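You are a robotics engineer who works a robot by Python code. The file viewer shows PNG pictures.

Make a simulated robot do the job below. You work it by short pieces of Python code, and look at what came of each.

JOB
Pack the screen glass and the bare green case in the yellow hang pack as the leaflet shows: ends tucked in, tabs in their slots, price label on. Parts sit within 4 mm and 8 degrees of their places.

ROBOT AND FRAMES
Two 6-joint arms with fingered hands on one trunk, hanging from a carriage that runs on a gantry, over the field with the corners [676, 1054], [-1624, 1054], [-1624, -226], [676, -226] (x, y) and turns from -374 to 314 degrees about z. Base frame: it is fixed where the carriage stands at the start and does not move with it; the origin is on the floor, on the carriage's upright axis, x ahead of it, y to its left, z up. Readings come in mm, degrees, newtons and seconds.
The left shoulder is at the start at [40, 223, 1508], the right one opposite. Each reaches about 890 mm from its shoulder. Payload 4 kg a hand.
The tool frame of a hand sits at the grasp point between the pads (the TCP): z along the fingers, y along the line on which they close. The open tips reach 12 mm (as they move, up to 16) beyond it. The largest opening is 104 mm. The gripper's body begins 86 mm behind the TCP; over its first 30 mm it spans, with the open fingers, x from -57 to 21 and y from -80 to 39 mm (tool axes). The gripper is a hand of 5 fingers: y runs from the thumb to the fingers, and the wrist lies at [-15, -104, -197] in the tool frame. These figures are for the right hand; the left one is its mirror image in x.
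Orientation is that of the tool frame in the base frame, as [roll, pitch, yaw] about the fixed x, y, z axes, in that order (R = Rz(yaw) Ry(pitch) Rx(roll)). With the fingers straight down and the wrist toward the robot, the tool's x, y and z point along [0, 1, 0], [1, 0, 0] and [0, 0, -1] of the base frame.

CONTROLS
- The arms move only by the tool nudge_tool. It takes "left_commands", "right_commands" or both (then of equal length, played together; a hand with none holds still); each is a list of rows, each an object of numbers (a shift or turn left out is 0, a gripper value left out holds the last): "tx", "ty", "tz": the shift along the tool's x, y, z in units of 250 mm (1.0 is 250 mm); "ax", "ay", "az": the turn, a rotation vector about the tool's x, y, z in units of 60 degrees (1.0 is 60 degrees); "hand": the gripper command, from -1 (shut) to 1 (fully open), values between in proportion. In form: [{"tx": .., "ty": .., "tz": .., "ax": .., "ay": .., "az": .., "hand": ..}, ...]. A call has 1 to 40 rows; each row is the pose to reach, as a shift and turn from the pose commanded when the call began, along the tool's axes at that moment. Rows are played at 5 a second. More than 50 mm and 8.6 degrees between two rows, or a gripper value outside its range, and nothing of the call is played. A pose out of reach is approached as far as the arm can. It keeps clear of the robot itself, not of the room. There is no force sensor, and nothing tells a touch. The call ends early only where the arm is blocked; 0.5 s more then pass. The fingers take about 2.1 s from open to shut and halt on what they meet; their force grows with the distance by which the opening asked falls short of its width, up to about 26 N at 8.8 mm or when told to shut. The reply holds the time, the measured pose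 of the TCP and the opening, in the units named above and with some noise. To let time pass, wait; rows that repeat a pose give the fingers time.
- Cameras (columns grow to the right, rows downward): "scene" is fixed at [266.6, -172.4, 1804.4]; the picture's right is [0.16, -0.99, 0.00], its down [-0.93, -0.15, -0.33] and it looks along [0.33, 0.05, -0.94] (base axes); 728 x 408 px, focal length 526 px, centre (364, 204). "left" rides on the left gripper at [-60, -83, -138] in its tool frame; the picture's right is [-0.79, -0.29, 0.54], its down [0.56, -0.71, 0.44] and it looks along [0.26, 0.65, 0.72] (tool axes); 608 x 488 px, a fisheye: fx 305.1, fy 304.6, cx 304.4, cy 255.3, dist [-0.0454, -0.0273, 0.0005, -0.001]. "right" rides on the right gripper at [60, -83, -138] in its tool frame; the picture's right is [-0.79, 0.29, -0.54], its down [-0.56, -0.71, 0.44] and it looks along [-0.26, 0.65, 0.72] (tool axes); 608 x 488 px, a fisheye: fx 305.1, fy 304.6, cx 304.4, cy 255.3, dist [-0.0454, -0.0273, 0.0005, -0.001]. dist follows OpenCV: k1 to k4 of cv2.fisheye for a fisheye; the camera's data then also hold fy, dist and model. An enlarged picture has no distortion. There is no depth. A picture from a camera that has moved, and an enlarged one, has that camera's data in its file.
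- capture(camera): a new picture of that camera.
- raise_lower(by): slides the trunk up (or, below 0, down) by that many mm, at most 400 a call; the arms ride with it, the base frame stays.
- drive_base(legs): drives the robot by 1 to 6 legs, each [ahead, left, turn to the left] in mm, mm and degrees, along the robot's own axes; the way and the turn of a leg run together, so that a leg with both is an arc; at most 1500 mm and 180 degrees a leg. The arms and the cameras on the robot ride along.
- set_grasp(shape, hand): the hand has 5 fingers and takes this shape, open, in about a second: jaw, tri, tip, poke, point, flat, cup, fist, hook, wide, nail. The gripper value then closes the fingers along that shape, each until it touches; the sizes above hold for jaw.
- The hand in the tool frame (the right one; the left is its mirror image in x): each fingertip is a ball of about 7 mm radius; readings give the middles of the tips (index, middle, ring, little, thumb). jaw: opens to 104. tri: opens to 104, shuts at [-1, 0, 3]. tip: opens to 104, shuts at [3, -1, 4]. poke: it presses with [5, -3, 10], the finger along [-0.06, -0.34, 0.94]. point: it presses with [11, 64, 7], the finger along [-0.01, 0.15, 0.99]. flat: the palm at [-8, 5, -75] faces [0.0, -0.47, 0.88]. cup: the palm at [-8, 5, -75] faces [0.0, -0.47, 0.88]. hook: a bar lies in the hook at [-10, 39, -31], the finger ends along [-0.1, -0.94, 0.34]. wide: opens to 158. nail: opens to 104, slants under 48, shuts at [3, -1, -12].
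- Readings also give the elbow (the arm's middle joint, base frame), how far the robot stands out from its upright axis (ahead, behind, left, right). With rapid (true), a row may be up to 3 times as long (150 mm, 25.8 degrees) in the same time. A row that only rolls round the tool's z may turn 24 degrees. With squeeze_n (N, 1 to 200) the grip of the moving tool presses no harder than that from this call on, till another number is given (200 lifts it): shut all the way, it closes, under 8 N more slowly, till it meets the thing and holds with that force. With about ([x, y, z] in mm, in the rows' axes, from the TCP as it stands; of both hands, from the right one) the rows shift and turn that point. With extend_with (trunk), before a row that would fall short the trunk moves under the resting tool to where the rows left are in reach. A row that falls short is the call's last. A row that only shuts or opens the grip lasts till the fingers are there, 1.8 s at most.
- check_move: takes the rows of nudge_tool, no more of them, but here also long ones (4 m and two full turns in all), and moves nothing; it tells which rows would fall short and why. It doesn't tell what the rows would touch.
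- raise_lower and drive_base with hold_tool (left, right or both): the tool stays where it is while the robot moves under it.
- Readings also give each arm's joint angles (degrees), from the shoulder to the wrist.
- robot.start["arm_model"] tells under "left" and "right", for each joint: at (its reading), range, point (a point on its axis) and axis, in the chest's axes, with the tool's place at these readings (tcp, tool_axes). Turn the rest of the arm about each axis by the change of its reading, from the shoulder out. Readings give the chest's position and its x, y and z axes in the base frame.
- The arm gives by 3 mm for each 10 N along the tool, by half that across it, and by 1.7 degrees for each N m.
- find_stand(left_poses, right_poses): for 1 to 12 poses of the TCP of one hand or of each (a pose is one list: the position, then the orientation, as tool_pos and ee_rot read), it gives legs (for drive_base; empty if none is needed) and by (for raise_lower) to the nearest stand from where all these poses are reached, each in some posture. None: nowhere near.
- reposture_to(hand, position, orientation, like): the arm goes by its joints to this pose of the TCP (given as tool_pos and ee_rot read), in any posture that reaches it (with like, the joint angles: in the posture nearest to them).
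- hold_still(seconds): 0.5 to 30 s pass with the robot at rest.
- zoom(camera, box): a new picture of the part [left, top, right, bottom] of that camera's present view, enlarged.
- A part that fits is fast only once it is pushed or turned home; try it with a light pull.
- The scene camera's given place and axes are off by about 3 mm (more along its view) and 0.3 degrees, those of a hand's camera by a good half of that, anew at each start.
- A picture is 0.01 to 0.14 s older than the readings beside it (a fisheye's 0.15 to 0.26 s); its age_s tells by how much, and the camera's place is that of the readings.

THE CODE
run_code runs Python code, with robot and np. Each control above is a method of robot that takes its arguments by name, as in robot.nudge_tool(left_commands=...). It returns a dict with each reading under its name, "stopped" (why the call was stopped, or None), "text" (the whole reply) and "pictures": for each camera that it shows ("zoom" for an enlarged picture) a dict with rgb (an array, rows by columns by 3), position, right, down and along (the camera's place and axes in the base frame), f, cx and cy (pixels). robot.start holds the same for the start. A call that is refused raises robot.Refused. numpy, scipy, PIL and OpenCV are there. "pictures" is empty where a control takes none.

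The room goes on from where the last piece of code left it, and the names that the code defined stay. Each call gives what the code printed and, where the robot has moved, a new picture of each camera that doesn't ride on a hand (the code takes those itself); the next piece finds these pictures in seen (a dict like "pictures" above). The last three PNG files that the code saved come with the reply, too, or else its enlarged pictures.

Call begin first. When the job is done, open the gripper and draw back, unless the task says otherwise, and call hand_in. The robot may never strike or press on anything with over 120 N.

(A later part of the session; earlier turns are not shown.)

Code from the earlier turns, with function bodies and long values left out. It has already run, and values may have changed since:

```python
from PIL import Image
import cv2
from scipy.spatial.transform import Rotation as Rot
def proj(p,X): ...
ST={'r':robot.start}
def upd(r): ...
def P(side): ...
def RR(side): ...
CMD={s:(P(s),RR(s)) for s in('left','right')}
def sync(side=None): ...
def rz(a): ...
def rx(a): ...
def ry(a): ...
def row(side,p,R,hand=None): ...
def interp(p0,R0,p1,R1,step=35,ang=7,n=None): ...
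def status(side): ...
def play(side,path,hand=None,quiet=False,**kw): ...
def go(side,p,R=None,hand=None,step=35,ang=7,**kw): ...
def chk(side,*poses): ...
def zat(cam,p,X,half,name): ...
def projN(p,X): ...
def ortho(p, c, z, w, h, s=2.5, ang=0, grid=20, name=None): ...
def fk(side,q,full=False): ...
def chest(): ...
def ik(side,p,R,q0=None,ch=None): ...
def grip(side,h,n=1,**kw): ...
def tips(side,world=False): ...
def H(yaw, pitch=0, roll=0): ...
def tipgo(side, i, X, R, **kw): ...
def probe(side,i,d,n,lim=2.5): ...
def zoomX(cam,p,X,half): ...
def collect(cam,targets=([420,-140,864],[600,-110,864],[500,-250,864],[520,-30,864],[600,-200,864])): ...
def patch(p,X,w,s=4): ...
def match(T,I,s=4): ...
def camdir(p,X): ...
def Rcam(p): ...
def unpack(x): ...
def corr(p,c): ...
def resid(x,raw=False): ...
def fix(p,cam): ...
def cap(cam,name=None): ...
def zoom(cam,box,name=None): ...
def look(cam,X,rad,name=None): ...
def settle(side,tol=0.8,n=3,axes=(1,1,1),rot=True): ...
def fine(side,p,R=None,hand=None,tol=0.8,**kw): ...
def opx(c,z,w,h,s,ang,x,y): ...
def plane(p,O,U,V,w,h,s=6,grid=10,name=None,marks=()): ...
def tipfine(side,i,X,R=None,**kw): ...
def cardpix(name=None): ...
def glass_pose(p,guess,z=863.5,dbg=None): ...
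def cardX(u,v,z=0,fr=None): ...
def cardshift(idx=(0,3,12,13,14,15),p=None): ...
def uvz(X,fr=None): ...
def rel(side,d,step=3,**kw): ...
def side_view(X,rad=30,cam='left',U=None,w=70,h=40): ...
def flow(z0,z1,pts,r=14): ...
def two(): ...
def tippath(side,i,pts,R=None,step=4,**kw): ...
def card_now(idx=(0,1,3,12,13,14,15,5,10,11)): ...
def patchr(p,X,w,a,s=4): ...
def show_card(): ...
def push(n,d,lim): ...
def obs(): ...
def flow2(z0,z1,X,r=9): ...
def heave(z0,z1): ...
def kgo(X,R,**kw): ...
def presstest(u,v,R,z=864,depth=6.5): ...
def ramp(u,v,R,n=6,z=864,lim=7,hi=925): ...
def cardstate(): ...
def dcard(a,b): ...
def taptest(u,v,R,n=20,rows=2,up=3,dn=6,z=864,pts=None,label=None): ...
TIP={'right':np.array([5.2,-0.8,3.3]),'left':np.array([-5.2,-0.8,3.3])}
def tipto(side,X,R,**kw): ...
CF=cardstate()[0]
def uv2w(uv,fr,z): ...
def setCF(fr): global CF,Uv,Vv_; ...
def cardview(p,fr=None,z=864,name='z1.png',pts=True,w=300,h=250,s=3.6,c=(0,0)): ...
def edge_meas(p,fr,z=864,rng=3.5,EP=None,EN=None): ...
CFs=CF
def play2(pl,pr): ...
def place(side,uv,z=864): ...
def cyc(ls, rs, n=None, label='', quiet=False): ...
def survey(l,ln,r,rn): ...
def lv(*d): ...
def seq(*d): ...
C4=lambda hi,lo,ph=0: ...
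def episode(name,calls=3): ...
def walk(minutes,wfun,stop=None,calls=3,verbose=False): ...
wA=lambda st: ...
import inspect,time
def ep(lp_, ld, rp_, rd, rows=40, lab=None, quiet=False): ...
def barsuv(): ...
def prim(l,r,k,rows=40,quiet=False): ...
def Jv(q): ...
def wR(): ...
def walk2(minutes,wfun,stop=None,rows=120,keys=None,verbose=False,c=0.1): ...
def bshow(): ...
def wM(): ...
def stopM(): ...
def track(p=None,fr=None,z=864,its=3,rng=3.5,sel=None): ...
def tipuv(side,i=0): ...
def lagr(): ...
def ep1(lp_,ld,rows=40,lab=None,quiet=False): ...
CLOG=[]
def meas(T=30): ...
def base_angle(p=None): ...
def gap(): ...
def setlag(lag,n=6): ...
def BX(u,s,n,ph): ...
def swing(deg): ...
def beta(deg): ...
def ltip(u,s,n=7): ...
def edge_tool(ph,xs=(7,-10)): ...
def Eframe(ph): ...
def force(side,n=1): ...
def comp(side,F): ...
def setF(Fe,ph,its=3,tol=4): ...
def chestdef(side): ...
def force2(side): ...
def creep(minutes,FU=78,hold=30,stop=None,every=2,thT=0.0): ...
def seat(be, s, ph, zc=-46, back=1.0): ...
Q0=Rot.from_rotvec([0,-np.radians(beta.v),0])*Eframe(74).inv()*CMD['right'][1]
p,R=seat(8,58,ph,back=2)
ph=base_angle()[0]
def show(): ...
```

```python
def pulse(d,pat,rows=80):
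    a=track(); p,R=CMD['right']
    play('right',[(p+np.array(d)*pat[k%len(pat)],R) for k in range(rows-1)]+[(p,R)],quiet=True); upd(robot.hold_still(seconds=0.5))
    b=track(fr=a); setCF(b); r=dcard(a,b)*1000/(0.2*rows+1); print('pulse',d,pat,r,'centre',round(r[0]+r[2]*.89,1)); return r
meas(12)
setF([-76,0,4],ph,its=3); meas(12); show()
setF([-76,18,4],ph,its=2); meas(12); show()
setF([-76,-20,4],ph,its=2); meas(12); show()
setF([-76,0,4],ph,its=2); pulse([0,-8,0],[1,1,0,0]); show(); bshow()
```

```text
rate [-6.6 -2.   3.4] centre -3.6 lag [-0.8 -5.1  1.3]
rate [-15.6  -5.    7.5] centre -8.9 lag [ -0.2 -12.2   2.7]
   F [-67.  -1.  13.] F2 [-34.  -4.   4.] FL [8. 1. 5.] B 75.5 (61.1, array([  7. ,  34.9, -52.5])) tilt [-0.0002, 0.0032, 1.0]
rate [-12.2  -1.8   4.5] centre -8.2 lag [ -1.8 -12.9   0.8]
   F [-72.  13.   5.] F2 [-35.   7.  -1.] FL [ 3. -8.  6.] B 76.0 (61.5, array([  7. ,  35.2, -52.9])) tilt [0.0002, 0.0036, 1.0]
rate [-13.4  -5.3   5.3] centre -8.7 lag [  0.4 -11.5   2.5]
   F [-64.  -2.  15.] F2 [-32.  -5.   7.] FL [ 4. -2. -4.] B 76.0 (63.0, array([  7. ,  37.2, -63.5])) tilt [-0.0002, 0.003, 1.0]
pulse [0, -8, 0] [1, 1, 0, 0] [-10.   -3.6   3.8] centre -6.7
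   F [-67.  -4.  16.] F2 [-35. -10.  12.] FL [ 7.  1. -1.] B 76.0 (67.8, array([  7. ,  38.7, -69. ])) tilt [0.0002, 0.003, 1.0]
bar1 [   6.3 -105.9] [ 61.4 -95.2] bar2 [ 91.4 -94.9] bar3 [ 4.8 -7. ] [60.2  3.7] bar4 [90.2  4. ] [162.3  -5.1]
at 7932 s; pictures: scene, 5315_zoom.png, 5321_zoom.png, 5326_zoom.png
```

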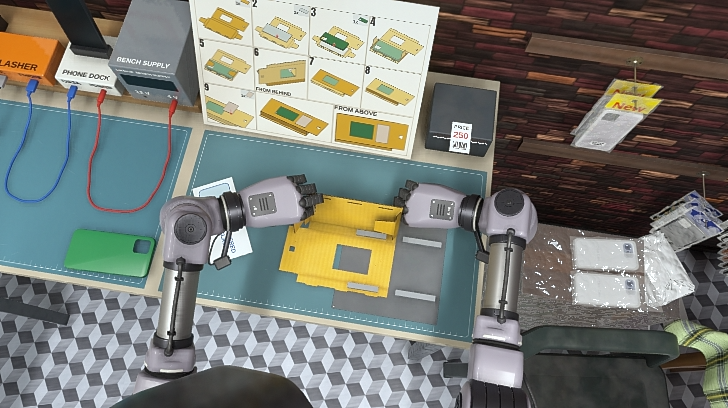

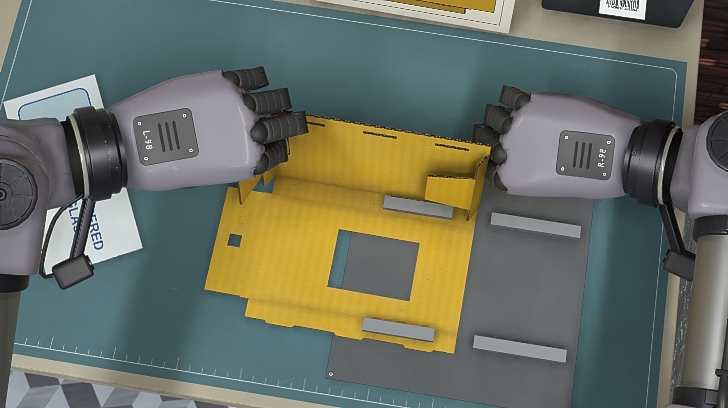

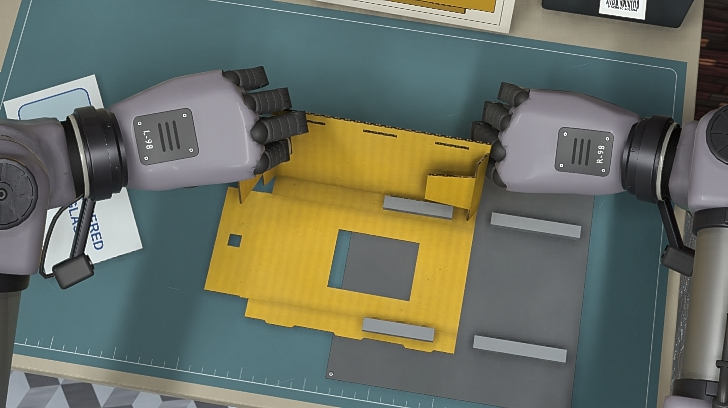

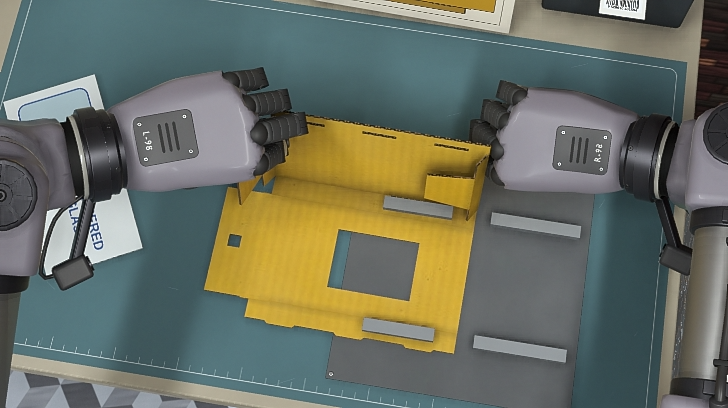

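```python
setF([-8,0,2],76,its=3)
dt=np.array([0,0.11,-0.994])
def seat(cross,be,s,ph,zc=-48,back=1.0):
    # cross: angle of the phalanx from the edge, be: slope of its back
    d=np.array([np.sin(np.radians(cross))*np.tan(np.radians(be)),np.cos(np.radians(cross)),np.sin(np.radians(cross))]); d/=np.linalg.norm(d)
    m=np.array([-np.cos(np.radians(be)),0,np.sin(np.radians(be))])     # normal of the finger backs, toward the card
    mt=np.array([0,0.994,0.11])
    A=np.c_[d,m,np.cross(d,m)]@np.c_[dt/np.linalg.norm(dt),mt/np.linalg.norm(mt),np.cross(dt,mt)/np.linalg.norm(np.cross(dt,mt))].T
    Q=Eframe(ph)*Rot.from_matrix(A)
    return BX(79.3+back,s,0,ph)-Q.apply([7,34.5+0.11*(-48-zc),zc]),Q
for cross,s in ((45,45),(35,45),(35,38),(30,38)):
    p,Q=seat(cross,20,s,87); th=p+Q.apply(tips('right',False)[4])
    print(cross,s,p,'cam',p+Q.apply([60,-83,-138]),'thumb',Eframe(87).inv().apply(th-BX(0,0,0,87)),th[2].round(),'wrist',p+Q.apply([-15,-104,-197]),ik('right',p,Q)[0])
print(CMD['right'][0]+CMD['right'][1].apply([60,-83,-138]))
for roll in (25,35,42):
    RL3=Rot.from_rotvec([0,-np.radians(roll),0])*H(-72,27); q=BX(-66,52,7,87); p=q-RL3.apply(TIP['left'])
    print(roll,ik('left',p,RL3)[0],'cam',p+RL3.apply([-60,-83,-138]),'knuckles',[Eframe(87).inv().apply(p+RL3.apply(k)-BX(0,0,0,87)).round() for k in ([10,19,-30],[27,17,-36],[43,14,-45])])
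```

```text
45 45 [ 592.7 -211.6  875.9] cam [ 500.5 -348.2  924.7] thumb [ 89.1  15.  -18.1] 878.0 wrist [ 524.2 -370.7 1016.8] [  20.7   -0.2    0.    84.3   55.7  -83.9 -122.4]
35 45 [ 586.8 -213.5  869.3] cam [ 505.  -346.9  940.4] thumb [ 91.  13. -13.] 876.0 wrist [ 543.7 -364.1 1028.4] [  24.4   -1.5    0.    80.4   50.9  -90.  -115.3]
35 38 [ 586.4 -213.5  862.3] cam [ 504.6 -346.9  933.4] thumb [ 91.   6. -13.] 869.0 wrist [ 543.3 -364.1 1021.4] [  24.3   -1.5    0.    79.2   50.9  -89.2 -116.2]
30 38 [ 583.  -214.7  859.3] cam [ 507.9 -345.9  941. ] thumb [ 92.    5.3 -10.3] 868.0 wrist [ 553.9 -360.5 1025.9] [  26.4   -2.1    0.    76.6   48.8  -92.1 -113. ]
[ 522.4 -338.2  902. ]
25 [  7.7  -1.4   0.  103.2  62.6 -72.3 -85.9] cam [416.9  61.9 956.3] knuckles [array([-68.,  93.,  12.]), array([-78., 104.,   1.]), array([-89., 116.,  -7.])]
35 [  4.6  -0.6   0.  104.1  67.5 -67.2 -97.6] cam [411.8  61.9 934.3] knuckles [array([-68.,  92.,  19.]), array([-78., 104.,  10.]), array([-89., 118.,   4.])]
42 [   2.8    0.1    0.   104.    72.   -64.  -106.8] cam [410.5  61.9 918.5] knuckles [array([-68.,  90.,  24.]), array([-78., 104.,  16.]), array([-89., 118.,  12.])]
at 7936 s; pictures: scene
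```

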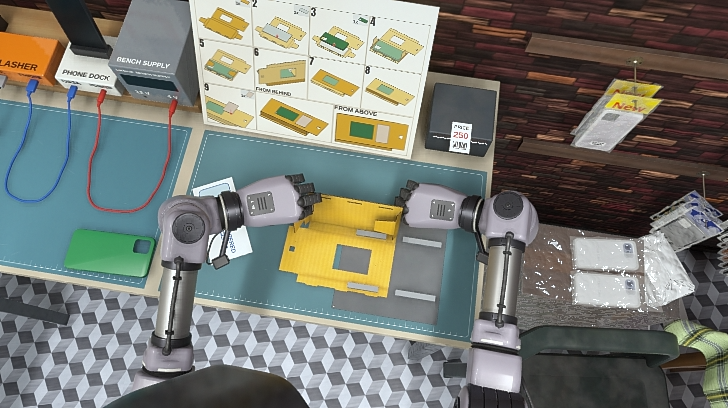

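```python
def seat2(cross,be,s,ph,zc=-48,back=1.0,rl=10):
    p,Q=seat(cross,be,s,ph,zc,back); c=np.array([7,34.5+0.11*(-48-zc),zc]); X=p+Q.apply(c)
    for sg in (1,-1):
        Q2=Q*Rot.from_rotvec(dt/np.linalg.norm(dt)*np.radians(rl*sg))
        if (Q2.apply([-30,0,0])-Q.apply([-30,0,0]))@(cardX(1,0,0)-cardX(0,0,0))>0: break
    return X-Q2.apply(c),Q2
RL2=Rot.from_rotvec([0,-np.radians(35),0])*H(-72,27)
PH=87; go('left',ltip(-66,54,7),RL2,quiet=True,step=5,ang=3); settle('left')
p,Q=seat2(45,22,44,86,zc=-46,back=-2.0); print(p,p-CMD['right'][0],'thumb',p+Q.apply(tips('right',False)[4]),'cam',p+Q.apply([60,-83,-138]))
go('right',p,Q,quiet=True,step=2.5,ang=2); upd(robot.hold_still(seconds=1)); setCF(track()); show()
z=look('left',[550,-200,905],70,'z2.png')
```

```text
[ 589.  -209.3  872.2] [-19.9 -15.8   3.4] thumb [ 558.2 -202.4  876.3] cam [ 486.9 -342.1  910.6]
   F [ -7. -12.   9.] F2 [ -4. -12.   8.] FL [7. 3. 3.] B 87.5 (48.7, array([  7. ,  35.1, -48.9])) tilt [-0.0001, 0.0002, 1.0]
at 7942 s; pictures: scene, z2.png
```

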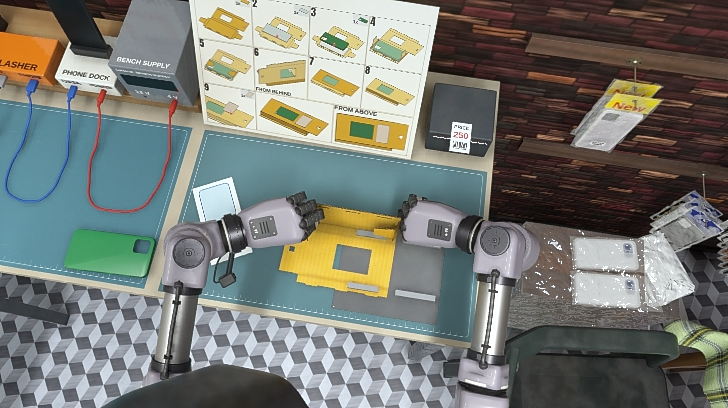

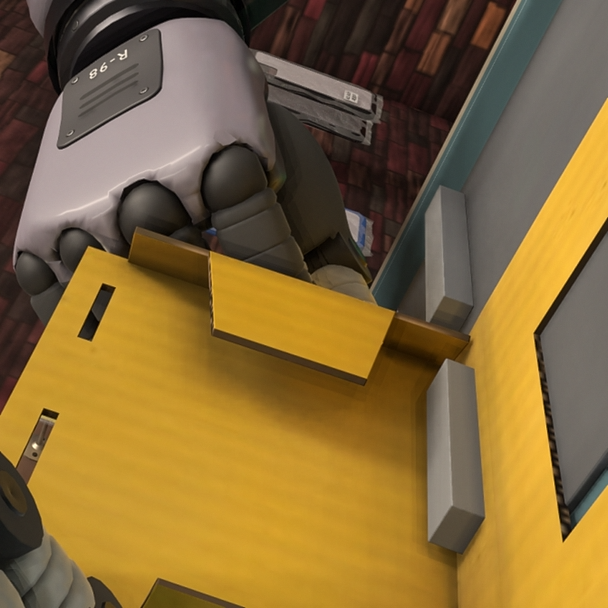

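```python
def creep(minutes,FU=88,hold=30,stop=None,every=2,thT=0.0,phr=(78,94)):
    t0=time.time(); k=0; acc=[]; ph=base_angle()[0]; creep.why='time'
    while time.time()-t0<minutes*60:
        Er=Eframe(ph); E=Er.as_matrix(); U_,s_,n_=E.T
        Fw=force('right'); F=Er.inv().apply(Fw); F2=Er.inv().apply(force2('right')); dF=np.zeros(3)
        if abs(-F[0]-FU)>3: dF[0]=np.clip(-FU-F[0],-12,12)
        if abs(F2[1]+5)>8: dF[1]=np.clip(-0.4*(F2[1]+5),-5,5)
        if k>0:
            w=CLOG[-1][2][2]; wd=np.clip(-4*(CF[1]-thT),-3,3); g=float(np.clip(1.5*(w-wd),-5,5))
            if abs(g)>1.2 and ((g<0 and F2[2]>6) or (g>0 and F2[2]<32)): dF[2]=g
        if np.linalg.norm(F+dF)>102: dF=(F+dF)*100/np.linalg.norm(F+dF)-F
        p,R=CMD['right']
        if np.abs(dF).max()>0.1 and not play('right',[(p+comp('right',Er.apply(dF)),R)],quiet=True): creep.why='reach'; break
        L=Er.inv().apply(tips('left',True)[0]-BX(0,0,0,ph)); p,R=CMD['left']; dl=np.zeros(3); FL=Er.inv().apply(force2('left'))
        if L[0]>-69 and FL[0]>-8: dl[1]+=1.0
        elif FL[0]>3 and L[0]>-74: dl[1]+=0.6
        if ph>PH+2 and FL[2]>-35: dl-=0.6*n_
        if np.abs(dl).max()>0.05 and not play('left',[(p+dl,R)],quiet=True): creep.why='reach'; break
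        a=CF; T0=creep.T
        upd(robot.hold_still(seconds=hold))
        b=track()
        if b is None or track.info[1]>0.2: print('track trouble',track.info); creep.why='track'; break
        setCF(b); creep.T=ST['r']['t']; d=dcard(a,b)*1000/(creep.T-T0); q=barsuv(); CLOG.append((creep.T,dcard(CFs,CF),d,lagr())); acc.append(d); k+=1
        ph=base_angle()[0]; sc,ct=edge_tool(ph)[0]; F=Er.inv().apply(force('right'))
        if k%every==0:
            d=np.mean(acc,0); acc=[]
            print(d,'c',round(d[0]+d[2]*0.89,1),'F',F.round(),'F2',Er.inv().apply(force2('right')).round(),'FL',FL.round(),L[:2].round(),'ct',round(sc),round(ct[2]),'B',ph,'b1',q[1][1:3,1],'b3',q[3][[0,3,2],1],'th',round(CF[1],2))
        if -F[0]<FU-40 or ct[2]<-63 or ct[2]>-32 or not phr[0]<ph<phr[1]: print('load dropped',F,ct,ph); creep.why='slip'; break
        if stop and stop(): print('goal'); creep.why='goal'; break
    bshow(); print(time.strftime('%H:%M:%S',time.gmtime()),'sim',ST['r']['t'])
setF([-40,-3,12],87,its=2); setF([-86,-3,26],87,its=2); show(); setCF(track()); creep.T=ST['r']['t']; creep(7,stop=lambda:barsuv()[3][3][0]>69)
```

```text
F [-84.  -1.  26.] F2 [-43.  -4.  17.] FL [ 12.  12. -11.] B 87.5 (45.1, array([  7. ,  32.9, -46.4])) tilt [-0.0002, 0.0037, 1.0]
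load dropped [-87.5 -19.   11.9] [ 7.  16.9 -9.8] 28.0
bar1 [   6.6 -105.8] [ 61.8 -95.2] bar2 [ 91.8 -94.9] bar3 [ 5.4 -6.9] [60.8  3.7] bar4 [90.8  4. ] [162.9  -5.3]
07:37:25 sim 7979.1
at 7979 s; pictures: scene, 5353_zoom.png, 5358_zoom.png
```

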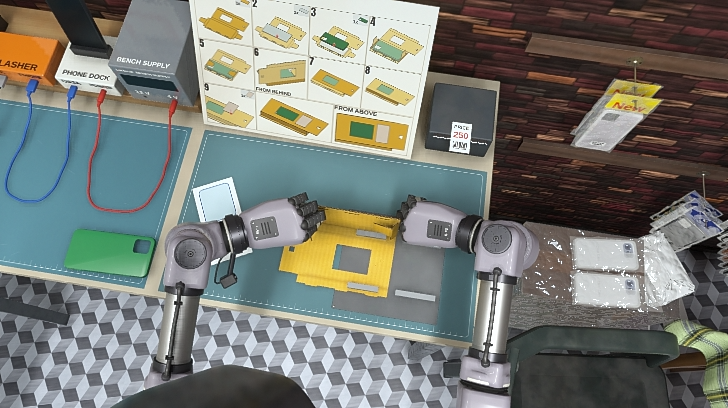

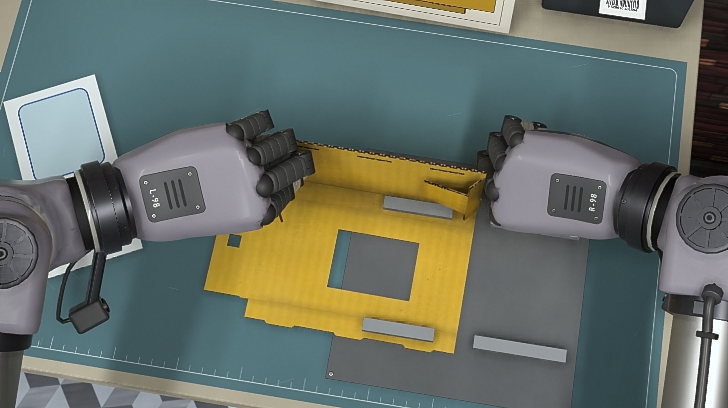

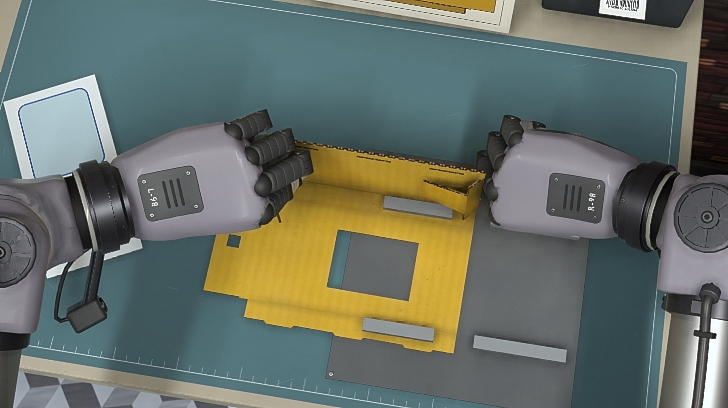

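```python
def base_angle(p=None,u=22):
    p=track.p if p is None else p
    im=ortho(p,cardX(u,65,0),864,10,110,4,ang=CF[1],grid=0).astype(int)
    col=(im[...,0]>im[...,2]+45).mean(1)>0.5
    vtop=65+55-np.argmax(col)/4; best=[]
    for ph in np.arange(28,104,0.5):
        X=cardX(u,7+94.5*np.cos(np.radians(ph)),864+94.5*np.sin(np.radians(ph))); C=p['position']
        Y=C+(X-C)*(C[2]-864)/(C[2]-X[2]); best.append((abs(uvz(Y)[1]-vtop),ph))
    return min(best)[1],round(vtop,1)
print(base_angle(),CLOG[-1][2]); creep(7,stop=lambda:barsuv()[3][3][0]>69)
```

```text
(np.float64(89.5), np.float64(39.0)) [-16.5  -4.5   4. ]
[-15.3  -3.1   2.7] c -12.9 F [-85.   0.  15.] F2 [-38.  -3.   5.] FL [ 16.  12. -17.] [-60.  54.] ct 46 -47 B 89.0 b1 [-95.6 -95.2] b3 [-6.7 -6.3  3.7] th -0.43
[-15.   -2.    1.6] c -13.6 F [-85.  -6.  21.] F2 [-35. -10.  11.] FL [ 10.  14. -18.] [-60.  54.] ct 46 -47 B 88.0 b1 [-95.5 -95.2] b3 [-6.6 -6.3  3.7] th -0.33
[-15.5  -2.4   2.5] c -13.3 F [-85.  -3.  28.] F2 [-36.  -7.  20.] FL [  9.  18. -20.] [-59.  53.] ct 47 -50 B 88.0 b1 [-95.4 -95.2] b3 [-6.5 -6.3  3.7] th -0.17
[-14.8  -1.6   1. ] c -14.0 F [-85.  -7.  28.] F2 [-37. -11.  20.] FL [  1.  10. -20.] [-59.  55.] ct 47 -48 B 88.0 b1 [-95.3 -95.2] b3 [-6.4 -6.3  3.7] th -0.11
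[-14.   -0.9   0.7] c -13.4 F [-88.  -4.  22.] F2 [-39.  -8.  14.] FL [  1.  13. -18.] [-60.  54.] ct 46 -46 B 88.0 b1 [-95.2 -95.2] b3 [-6.3 -6.3  3.7] th -0.07
[-13.5  -0.3   0.7] c -12.8 F [-89.  -3.  31.] F2 [-42.  -8.  24.] FL [ -3.  12. -17.] [-60.  54.] ct 46 -49 B 87.5 b1 [-95.2 -95.2] b3 [-6.3 -6.3  3.7] th -0.02
[-15.5  -0.4  -0.5] c -15.9 F [-76.  -9.  29.] F2 [-29. -14.  23.] FL [  6.  14. -14.] [-63.  53.] ct 47 -49 B 87.5 b1 [-95.2 -95.1] b3 [-6.3 -6.2  3.8] th -0.05
bar1 [  12.5 -105.2] [ 67.8 -95.2] bar2 [ 97.8 -95.2] bar3 [12.3 -6.3] [67.8  3.7] bar4 [97.8  3.7] [169.8  -6.3]
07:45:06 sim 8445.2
at 8445 s; pictures: scene, 5419_zoom.png, 5423_zoom.png, 5428_zoom.png
```

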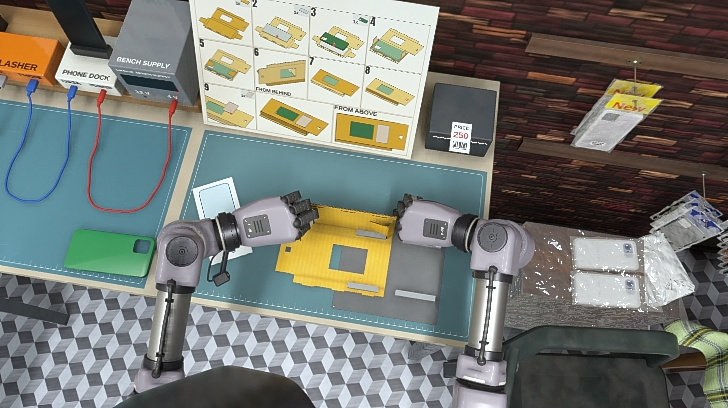

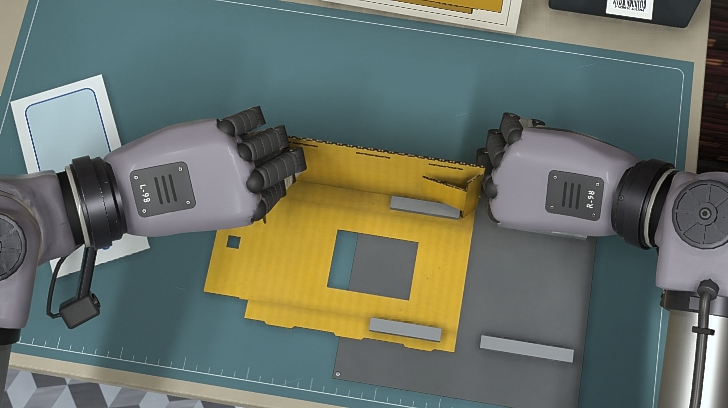

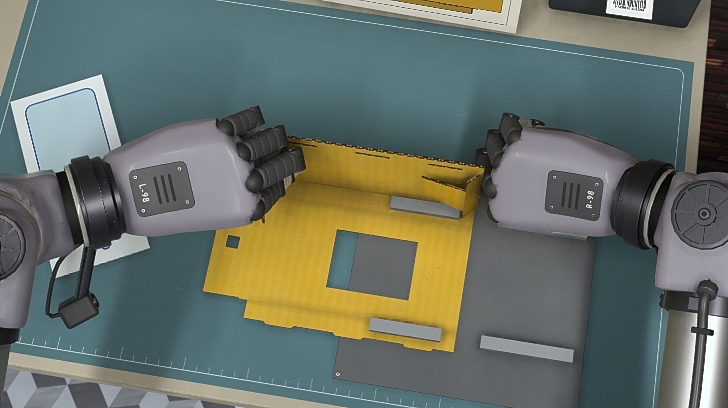

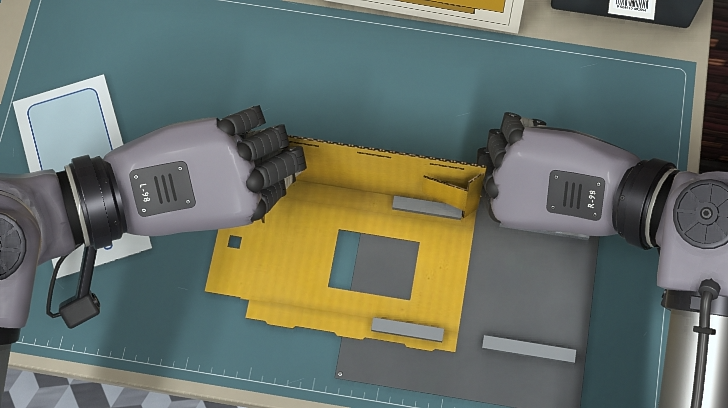

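```python
setF([-5,0,0],88,its=4); p,R=CMD['right']; go('right',p+np.array([5,-28,8]),R,quiet=True,step=8)
RLa=H(-72,27); sl=Slerp([0,1],Rot.concatenate([RL2,RLa])) if 'Slerp' in globals() else None
if sl is None:
    from scipy.spatial.transform import Slerp; sl=Slerp([0,1],Rot.concatenate([RL2,RLa]))
path=[]
for t in np.linspace(0,1,22):
    R=sl(t); path.append((BX(-58,56+8*t,7.5,87-84*t)-R.apply(TIP['left']),R))
play('left',path,quiet=True); print(tips('left',True)[0])
go('right',[575,-250,930],H(70,18),quiet=True); upd(robot.set_grasp(shape='poke',hand='right')); sync('right'); grip('right',-1,2); print(tips('right',False)[0],TIP['right'])
upd(robot.hold_still(seconds=0.5)); setCF(track()); z=look('left',cardX(65,45,870),60,'z2.png'); z=look('right',cardX(65,45,870),60,'z1.png')
```

```text
[609.9 -53.4 878.5]
[ 5.3 -1.3  2.8] [ 5.2 -0.8  3.3]
at 8463 s; pictures: scene, z2.png, z1.png
```

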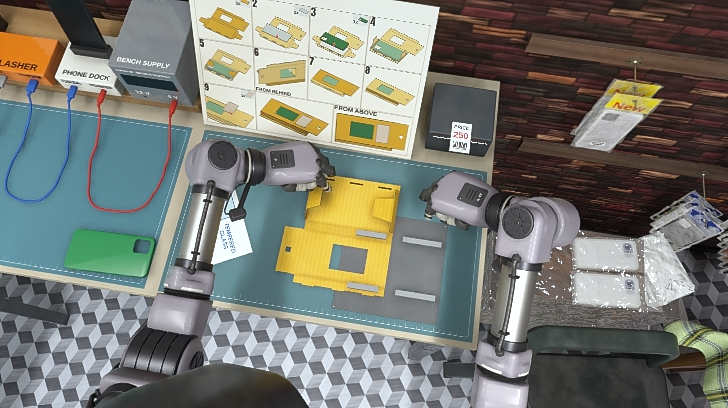

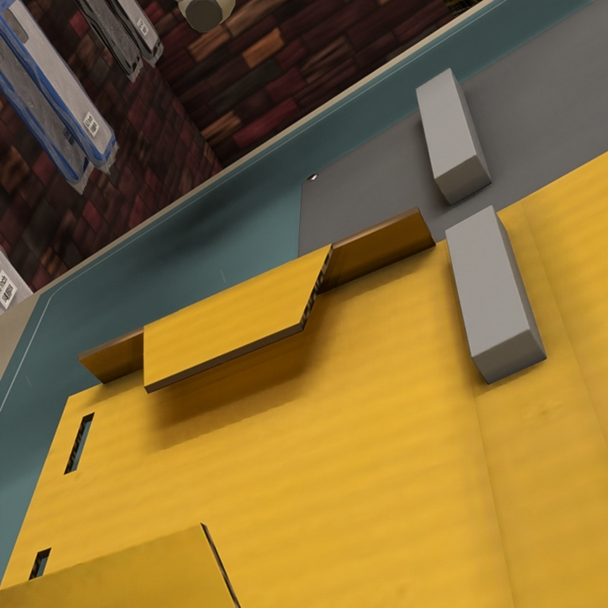

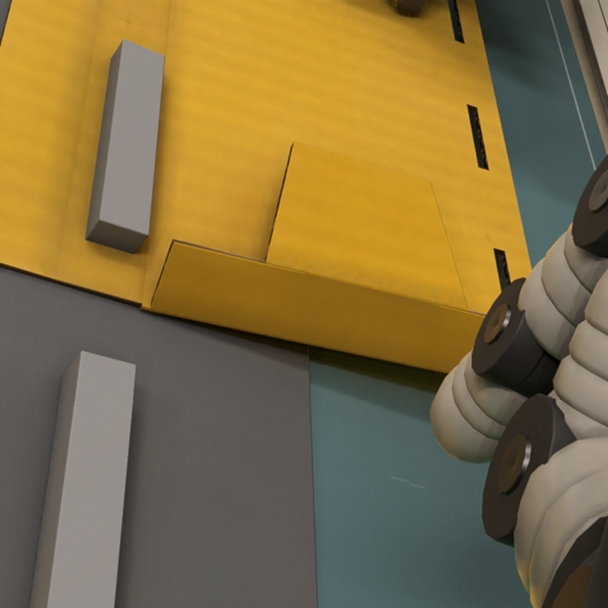

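```python
R=H(80,22); print(ik('right',cardX(68,52,874)-R.apply(TIP['right']),R)[0])
tipto('right',cardX(92,52,905),R,quiet=True); tipto('right',cardX(92,52,880),R,quiet=True,step=10); settle('right')
for u,z in ((84,880),(79,880.5),(75,880),(72,878.5),(70,876),(69,874),(68.5,872)):
    tipto('right',cardX(u,52,z),R,quiet=True); print(u,z,tipuv('right'),force('right').round())
    if force('right')[2]<-12: break
upd(robot.hold_still(seconds=1.0)); z=look('left',cardX(65,45,870),45,'z2.png')
p,_=CMD['right']; go('right',p+np.array([0,0,25]),R,quiet=True,step=8); upd(robot.hold_still(seconds=1.0)); z=look('left',cardX(65,45,870),45,'z1.png')
```

```text
[ 31.2  -2.2   0.   68.8  55.6 -86.1 -75.9]
84 880 [ 84.5  53.5 880.6] [-8.  6.  1.]
79 880.5 [ 81.2  53.  879.5] [-3.  5.  2.]
75 880 [ 79.6  52.3 879.7] [-4. 16.  5.]
72 878.5 [ 77.8  53.5 880.4] [-9. 24. -1.]
70 876 [ 77.4  53.4 880.6] [-12.  19.  -6.]
69 874 [ 78.1  54.1 876.9] [-20.  27.  -3.]
68.5 872 [ 80.6  53.7 876.7] [-18.  24.  -7.]
at 8475 s; pictures: scene, z2.png, z1.png
```

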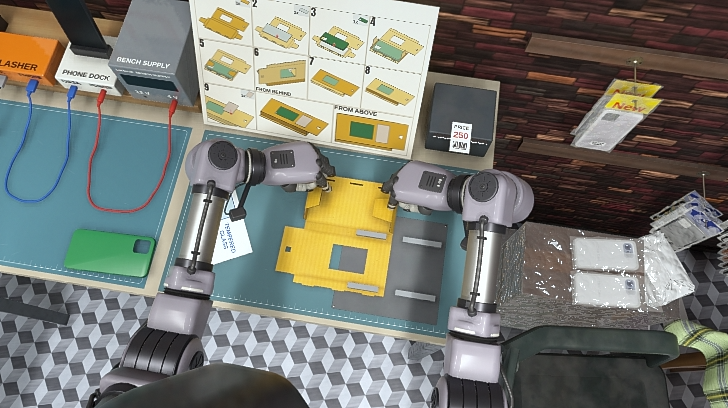

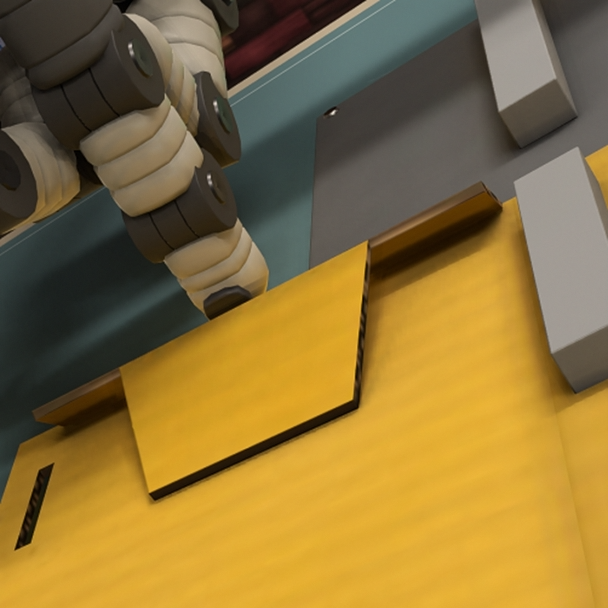

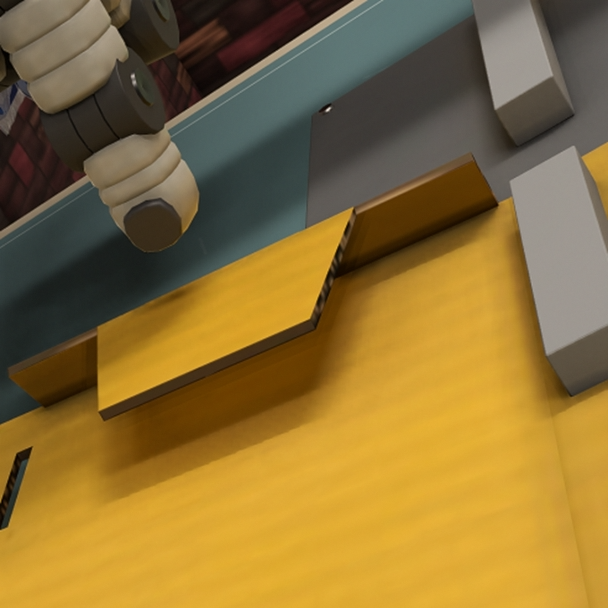

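```python
R=H(80,22)
tipto('right',cardX(62,84,905),R,quiet=True); tipto('right',cardX(62,84,880),R,quiet=True,step=8); settle('right'); print(tipuv('right'))
for u,z in ((67,879),(72,879),(77,879),(82,878),(85,876),(86,873),(86,871)):
    tipto('right',cardX(u,84,z),R,quiet=True); print(u,z,tipuv('right'),force('right').round())
    if np.linalg.norm(force('right'))>22: break
upd(robot.hold_still(seconds=1.0)); z=look('left',cardX(80,50,870),55,'z2.png')
p,_=CMD['right']; go('right',p+np.array([8,0,45]),R,quiet=True,step=10); upd(robot.hold_still(seconds=1.0)); z=look('left',cardX(80,50,870),55,'z1.png')
```

```text
[ 61.1  84.7 881.4]
67 879 [ 67.6  84.  880.7] [ 0.  9. -2.]
72 879 [ 71.1  86.1 879.7] [-5.  7.  3.]
77 879 [ 75.3  84.4 879.3] [-5. -1. -3.]
82 878 [ 84.3  83.7 879.3] [-1. 14. -0.]
85 876 [ 85.8  86.9 878.1] [-16.   2.  -8.]
86 873 [ 86.9  87.7 876.7] [-22.   1. -15.]
at 8487 s; pictures: scene, z2.png, z1.png
```

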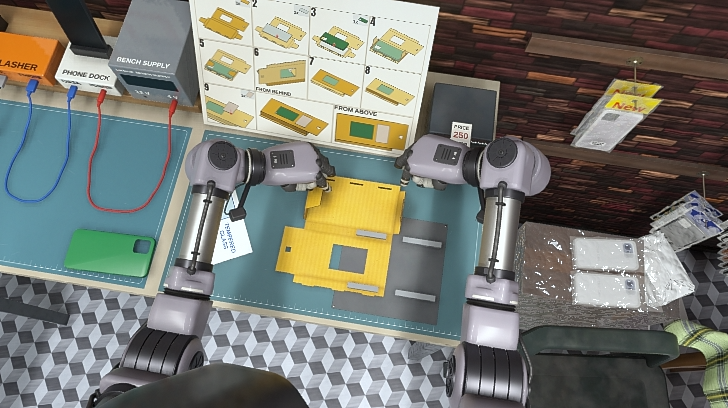

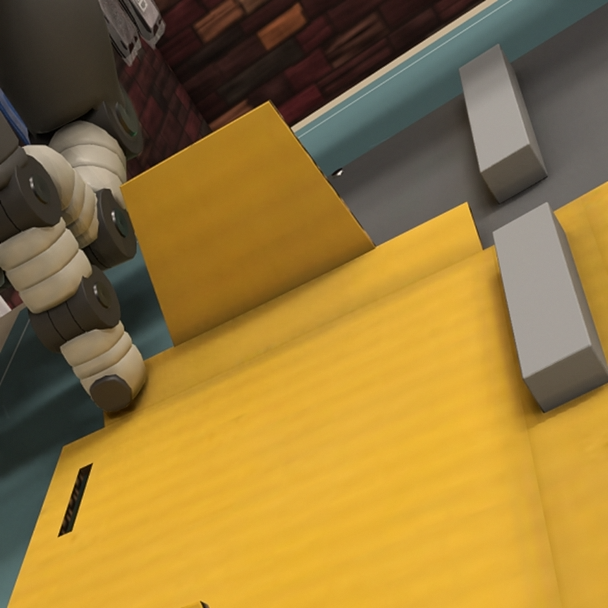

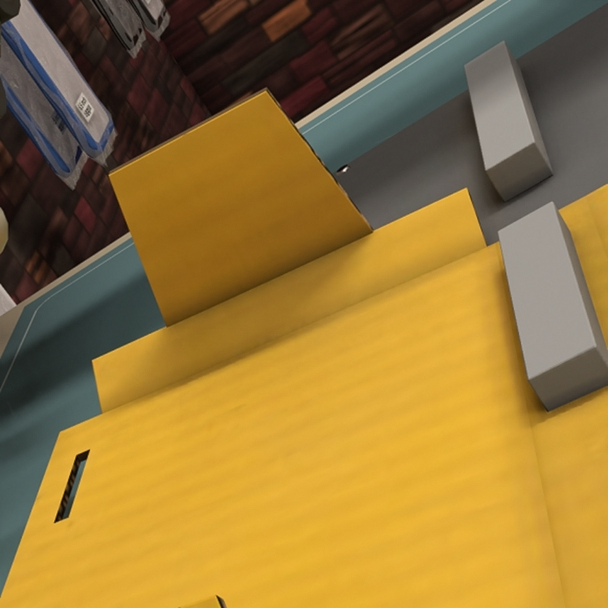

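```python
p,R=CMD['right']; go('right',[540,-270,950],H(75,22),quiet=True)
p,R=CMD['left']; go('left',p+np.array([-25,0,75]),R,quiet=True,step=12); upd(robot.hold_still(seconds=1)); setCF(track())
z=look('right',cardX(20,60,885),90,'z1.png')
e=look('scene',cardX(-10,-5,864),165); print(base_angle(e))
def behind(u,ph,dz=13): 
    E=BX(u,94.5,-0.75,ph); return E+np.array([9.0,0,-dz])
for ph in (25,50,88): print(ik('left',behind(-45,ph)+np.array([6,0,0])-RLa.apply(TIP['left']),RLa)[0])
print(RLa.apply([0,-0.34,0.94]))
```

```text
(np.float64(45.0), np.float64(100.0))
[ 38.   -2.5   0.   57.7  59.3 -75.4 -76. ]
[ 31.8  -3.1   0.   73.9  56.8 -80.7 -67.3]
[ 21.7  -4.1   0.   93.7  54.8 -86.6 -59.5]
[ 0.  -0.1 -1. ]
at 8491 s; pictures: scene, z1.png
```

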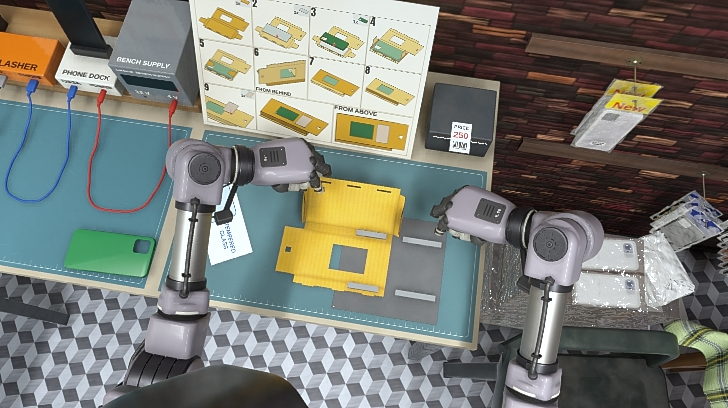

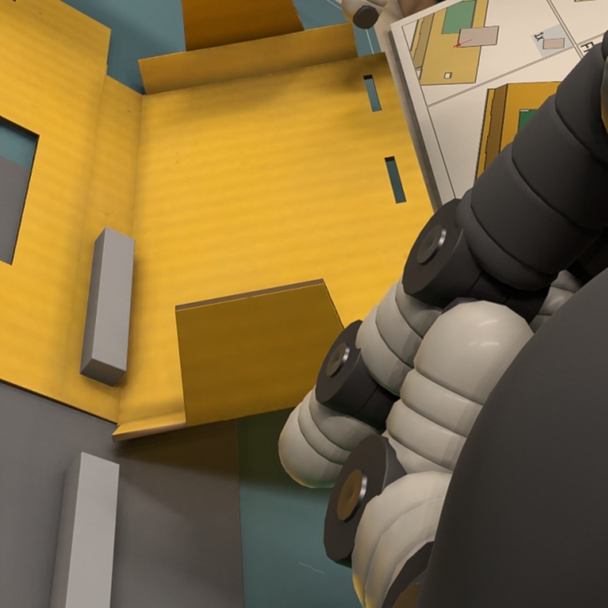

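```python
q=behind(-50,45)+np.array([9,0,0]); tipto('left',q+np.array([0,0,45]),RLa,quiet=True); tipto('left',q,RLa,quiet=True,step=10)
play('left',[(behind(-50,t)-RLa.apply(TIP['left']),RLa) for t in np.linspace(45,86,14)],quiet=True); upd(robot.hold_still(seconds=0.5))
setCF(track()); print(base_angle(),force('left').round())
R=H(75,22); print(ik('right',BX(86,80,20,86)-R.apply(TIP['right']),R)[0])
z=look('right',BX(80,50,0,86),70,'z1.png'); z=look('left',BX(80,50,0,86),70,'z2.png')
```

```text
(np.float64(90.5), np.float64(37.2)) [6. 5. 1.]
[ 18.9  -1.    0.  100.4  55.1 -93.6 -57.6]
at 8497 s; pictures: scene, z1.png, z2.png
```

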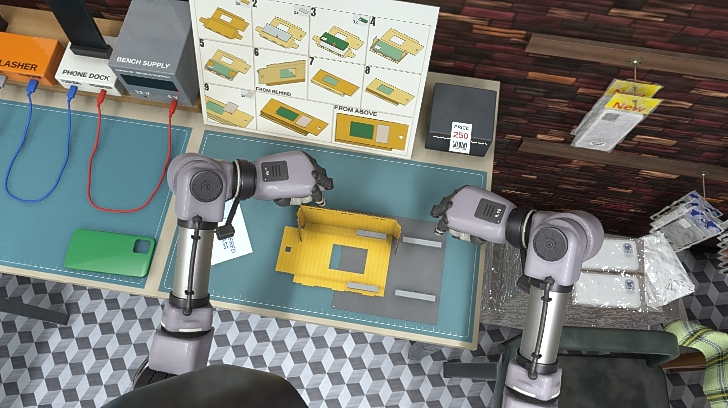

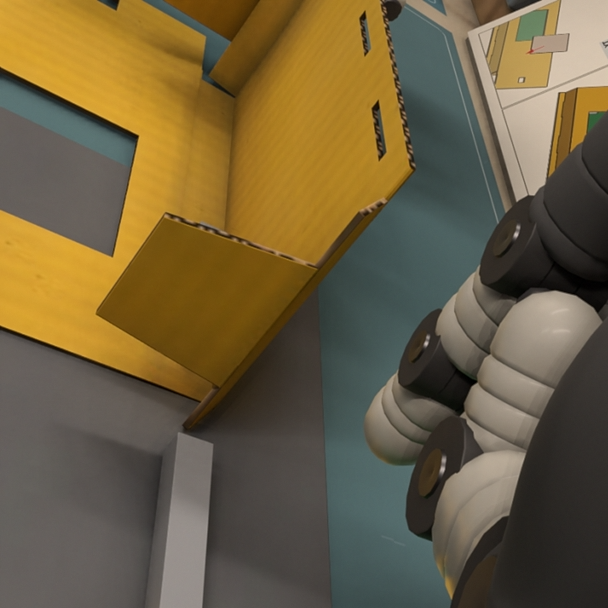

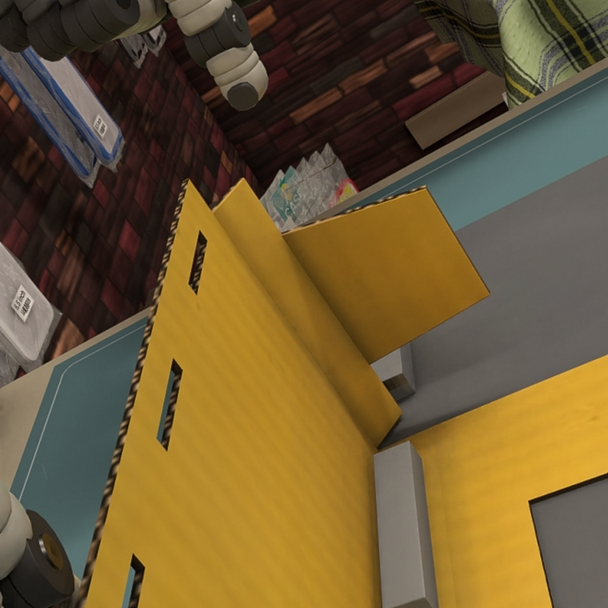

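```python
R=H(75,22); ph=90
tipto('right',BX(88.5,110,20,ph),R,quiet=True); tipto('right',BX(88.5,78,20,ph),R,quiet=True,step=10); settle('right')
Er=Eframe(ph)
for n in (14,10,7,4,1,-2):
    tipto('right',BX(88.5,78,n,ph),R,quiet=True); F=Er.inv().apply(force('right')); print(n,Er.inv().apply(tips('right',True)[0]-BX(0,0,0,ph)),F.round(),Er.inv().apply(force('left')).round())
    if F[2]<-16: break
upd(robot.hold_still(seconds=0.5)); setCF(track()); print(base_angle())
z=look('left',BX(80,50,0,ph),70,'z2.png'); z=look('scene',BX(80,50,0,ph),60,'z1.png')
```

```text
14 [88.3 77.3 12.6] [-5.  6.  3.] [ -7.   4. -12.]
10 [89.6 76.3 10.4] [-5.  8. -3.] [ -6.   4. -13.]
7 [83.3 77.   6.7] [7. 5. 4.] [ -7.   4. -12.]
4 [87.4 75.2  3.7] [ 4.  9. -5.] [ -6.   4. -13.]
1 [88.2 76.8  2.4] [ 8.  4. -7.] [-7. -6.  1.]
-2 [92.5 76.7 -1.6] [-8.  7.  0.] [-9. -8.  4.]
(np.float64(88.0), np.float64(42.0))
at 8507 s; pictures: scene, z2.png, z1.png
```

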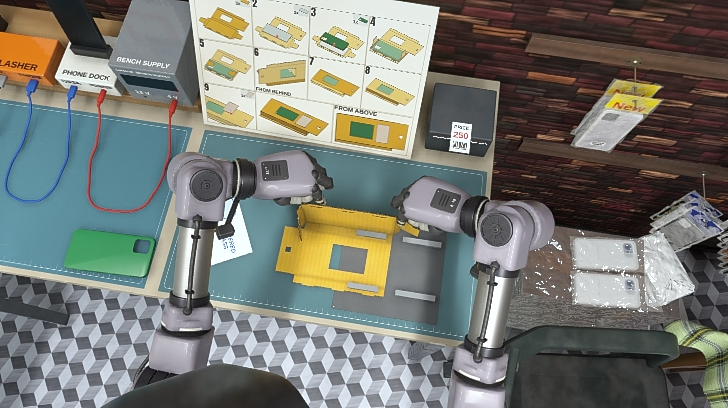

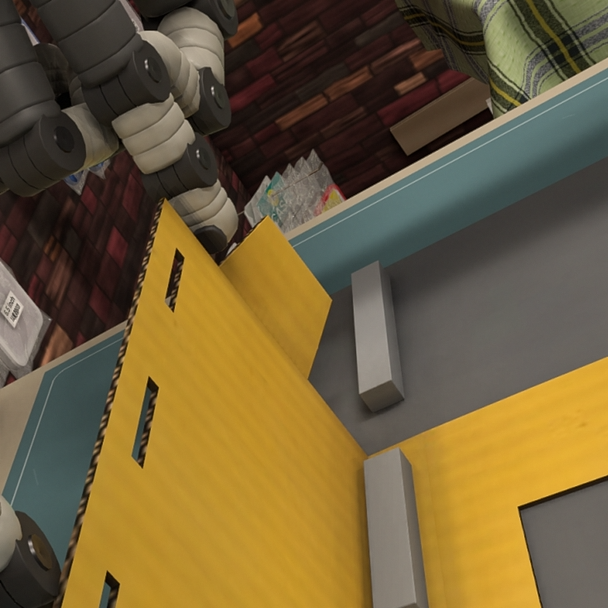

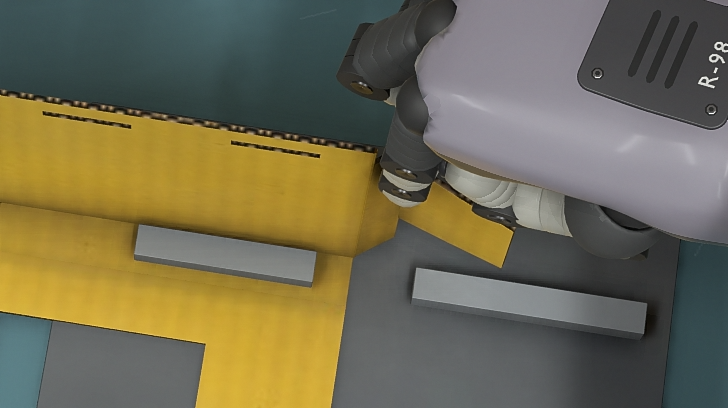

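```python
def w_angle(p):
    # from the wall's lower edge: compare with drawn guesses
    im=ortho(p,cardX(85,7,0),865.5,50,50,12,ang=CF[1],grid=0); im=np.ascontiguousarray(im)
    for g in (-45,-30,-15,0,15,30):
        x,y=300+(78.5+14*np.cos(np.radians(g))-85)*12,300+(14*np.sin(np.radians(g)))*12
        cv2.circle(im,(int(x),int(y)),3,(255,0,0),-1); cv2.putText(im,str(g),(int(x)+5,int(y)),0,0.4,(255,0,0),1)
    return im
ims=[w_angle(look('scene',cardX(85,7,865),40))]
for u,n in ((88,-4),(86,-5)):
    tipto('right',BX(u,78,n,ph),R,quiet=True); F=Er.inv().apply(force('right')); print(n,Er.inv().apply(tips('right',True)[0]-BX(0,0,0,ph)),F.round(),Er.inv().apply(force('left')).round())
    if np.linalg.norm(F)>22: break
upd(robot.hold_still(seconds=1)); ims.append(w_angle(look('scene',cardX(85,7,865),40)))
tipto('right',BX(90,80,12,ph),R,quiet=True,step=5); tipto('right',BX(92,125,12,ph),R,quiet=True,step=12); go('right',[560,-275,960],R,quiet=True); upd(robot.hold_still(seconds=1))
ims.append(w_angle(look('scene',cardX(85,7,865),40))); Image.fromarray(np.hstack(ims)).save('z0.png')
z=look('scene',BX(80,50,0,ph),60,'z1.png')
```

```text
-4 [90.1 77.8 -5.1] [-12.   4.   6.] [-7. -4. -4.]
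-5 [87.  76.5 -3.9] [-12.   8.  -5.] [-8. -4. -4.]
at 8514 s; pictures: scene, z0.png, z1.png
```

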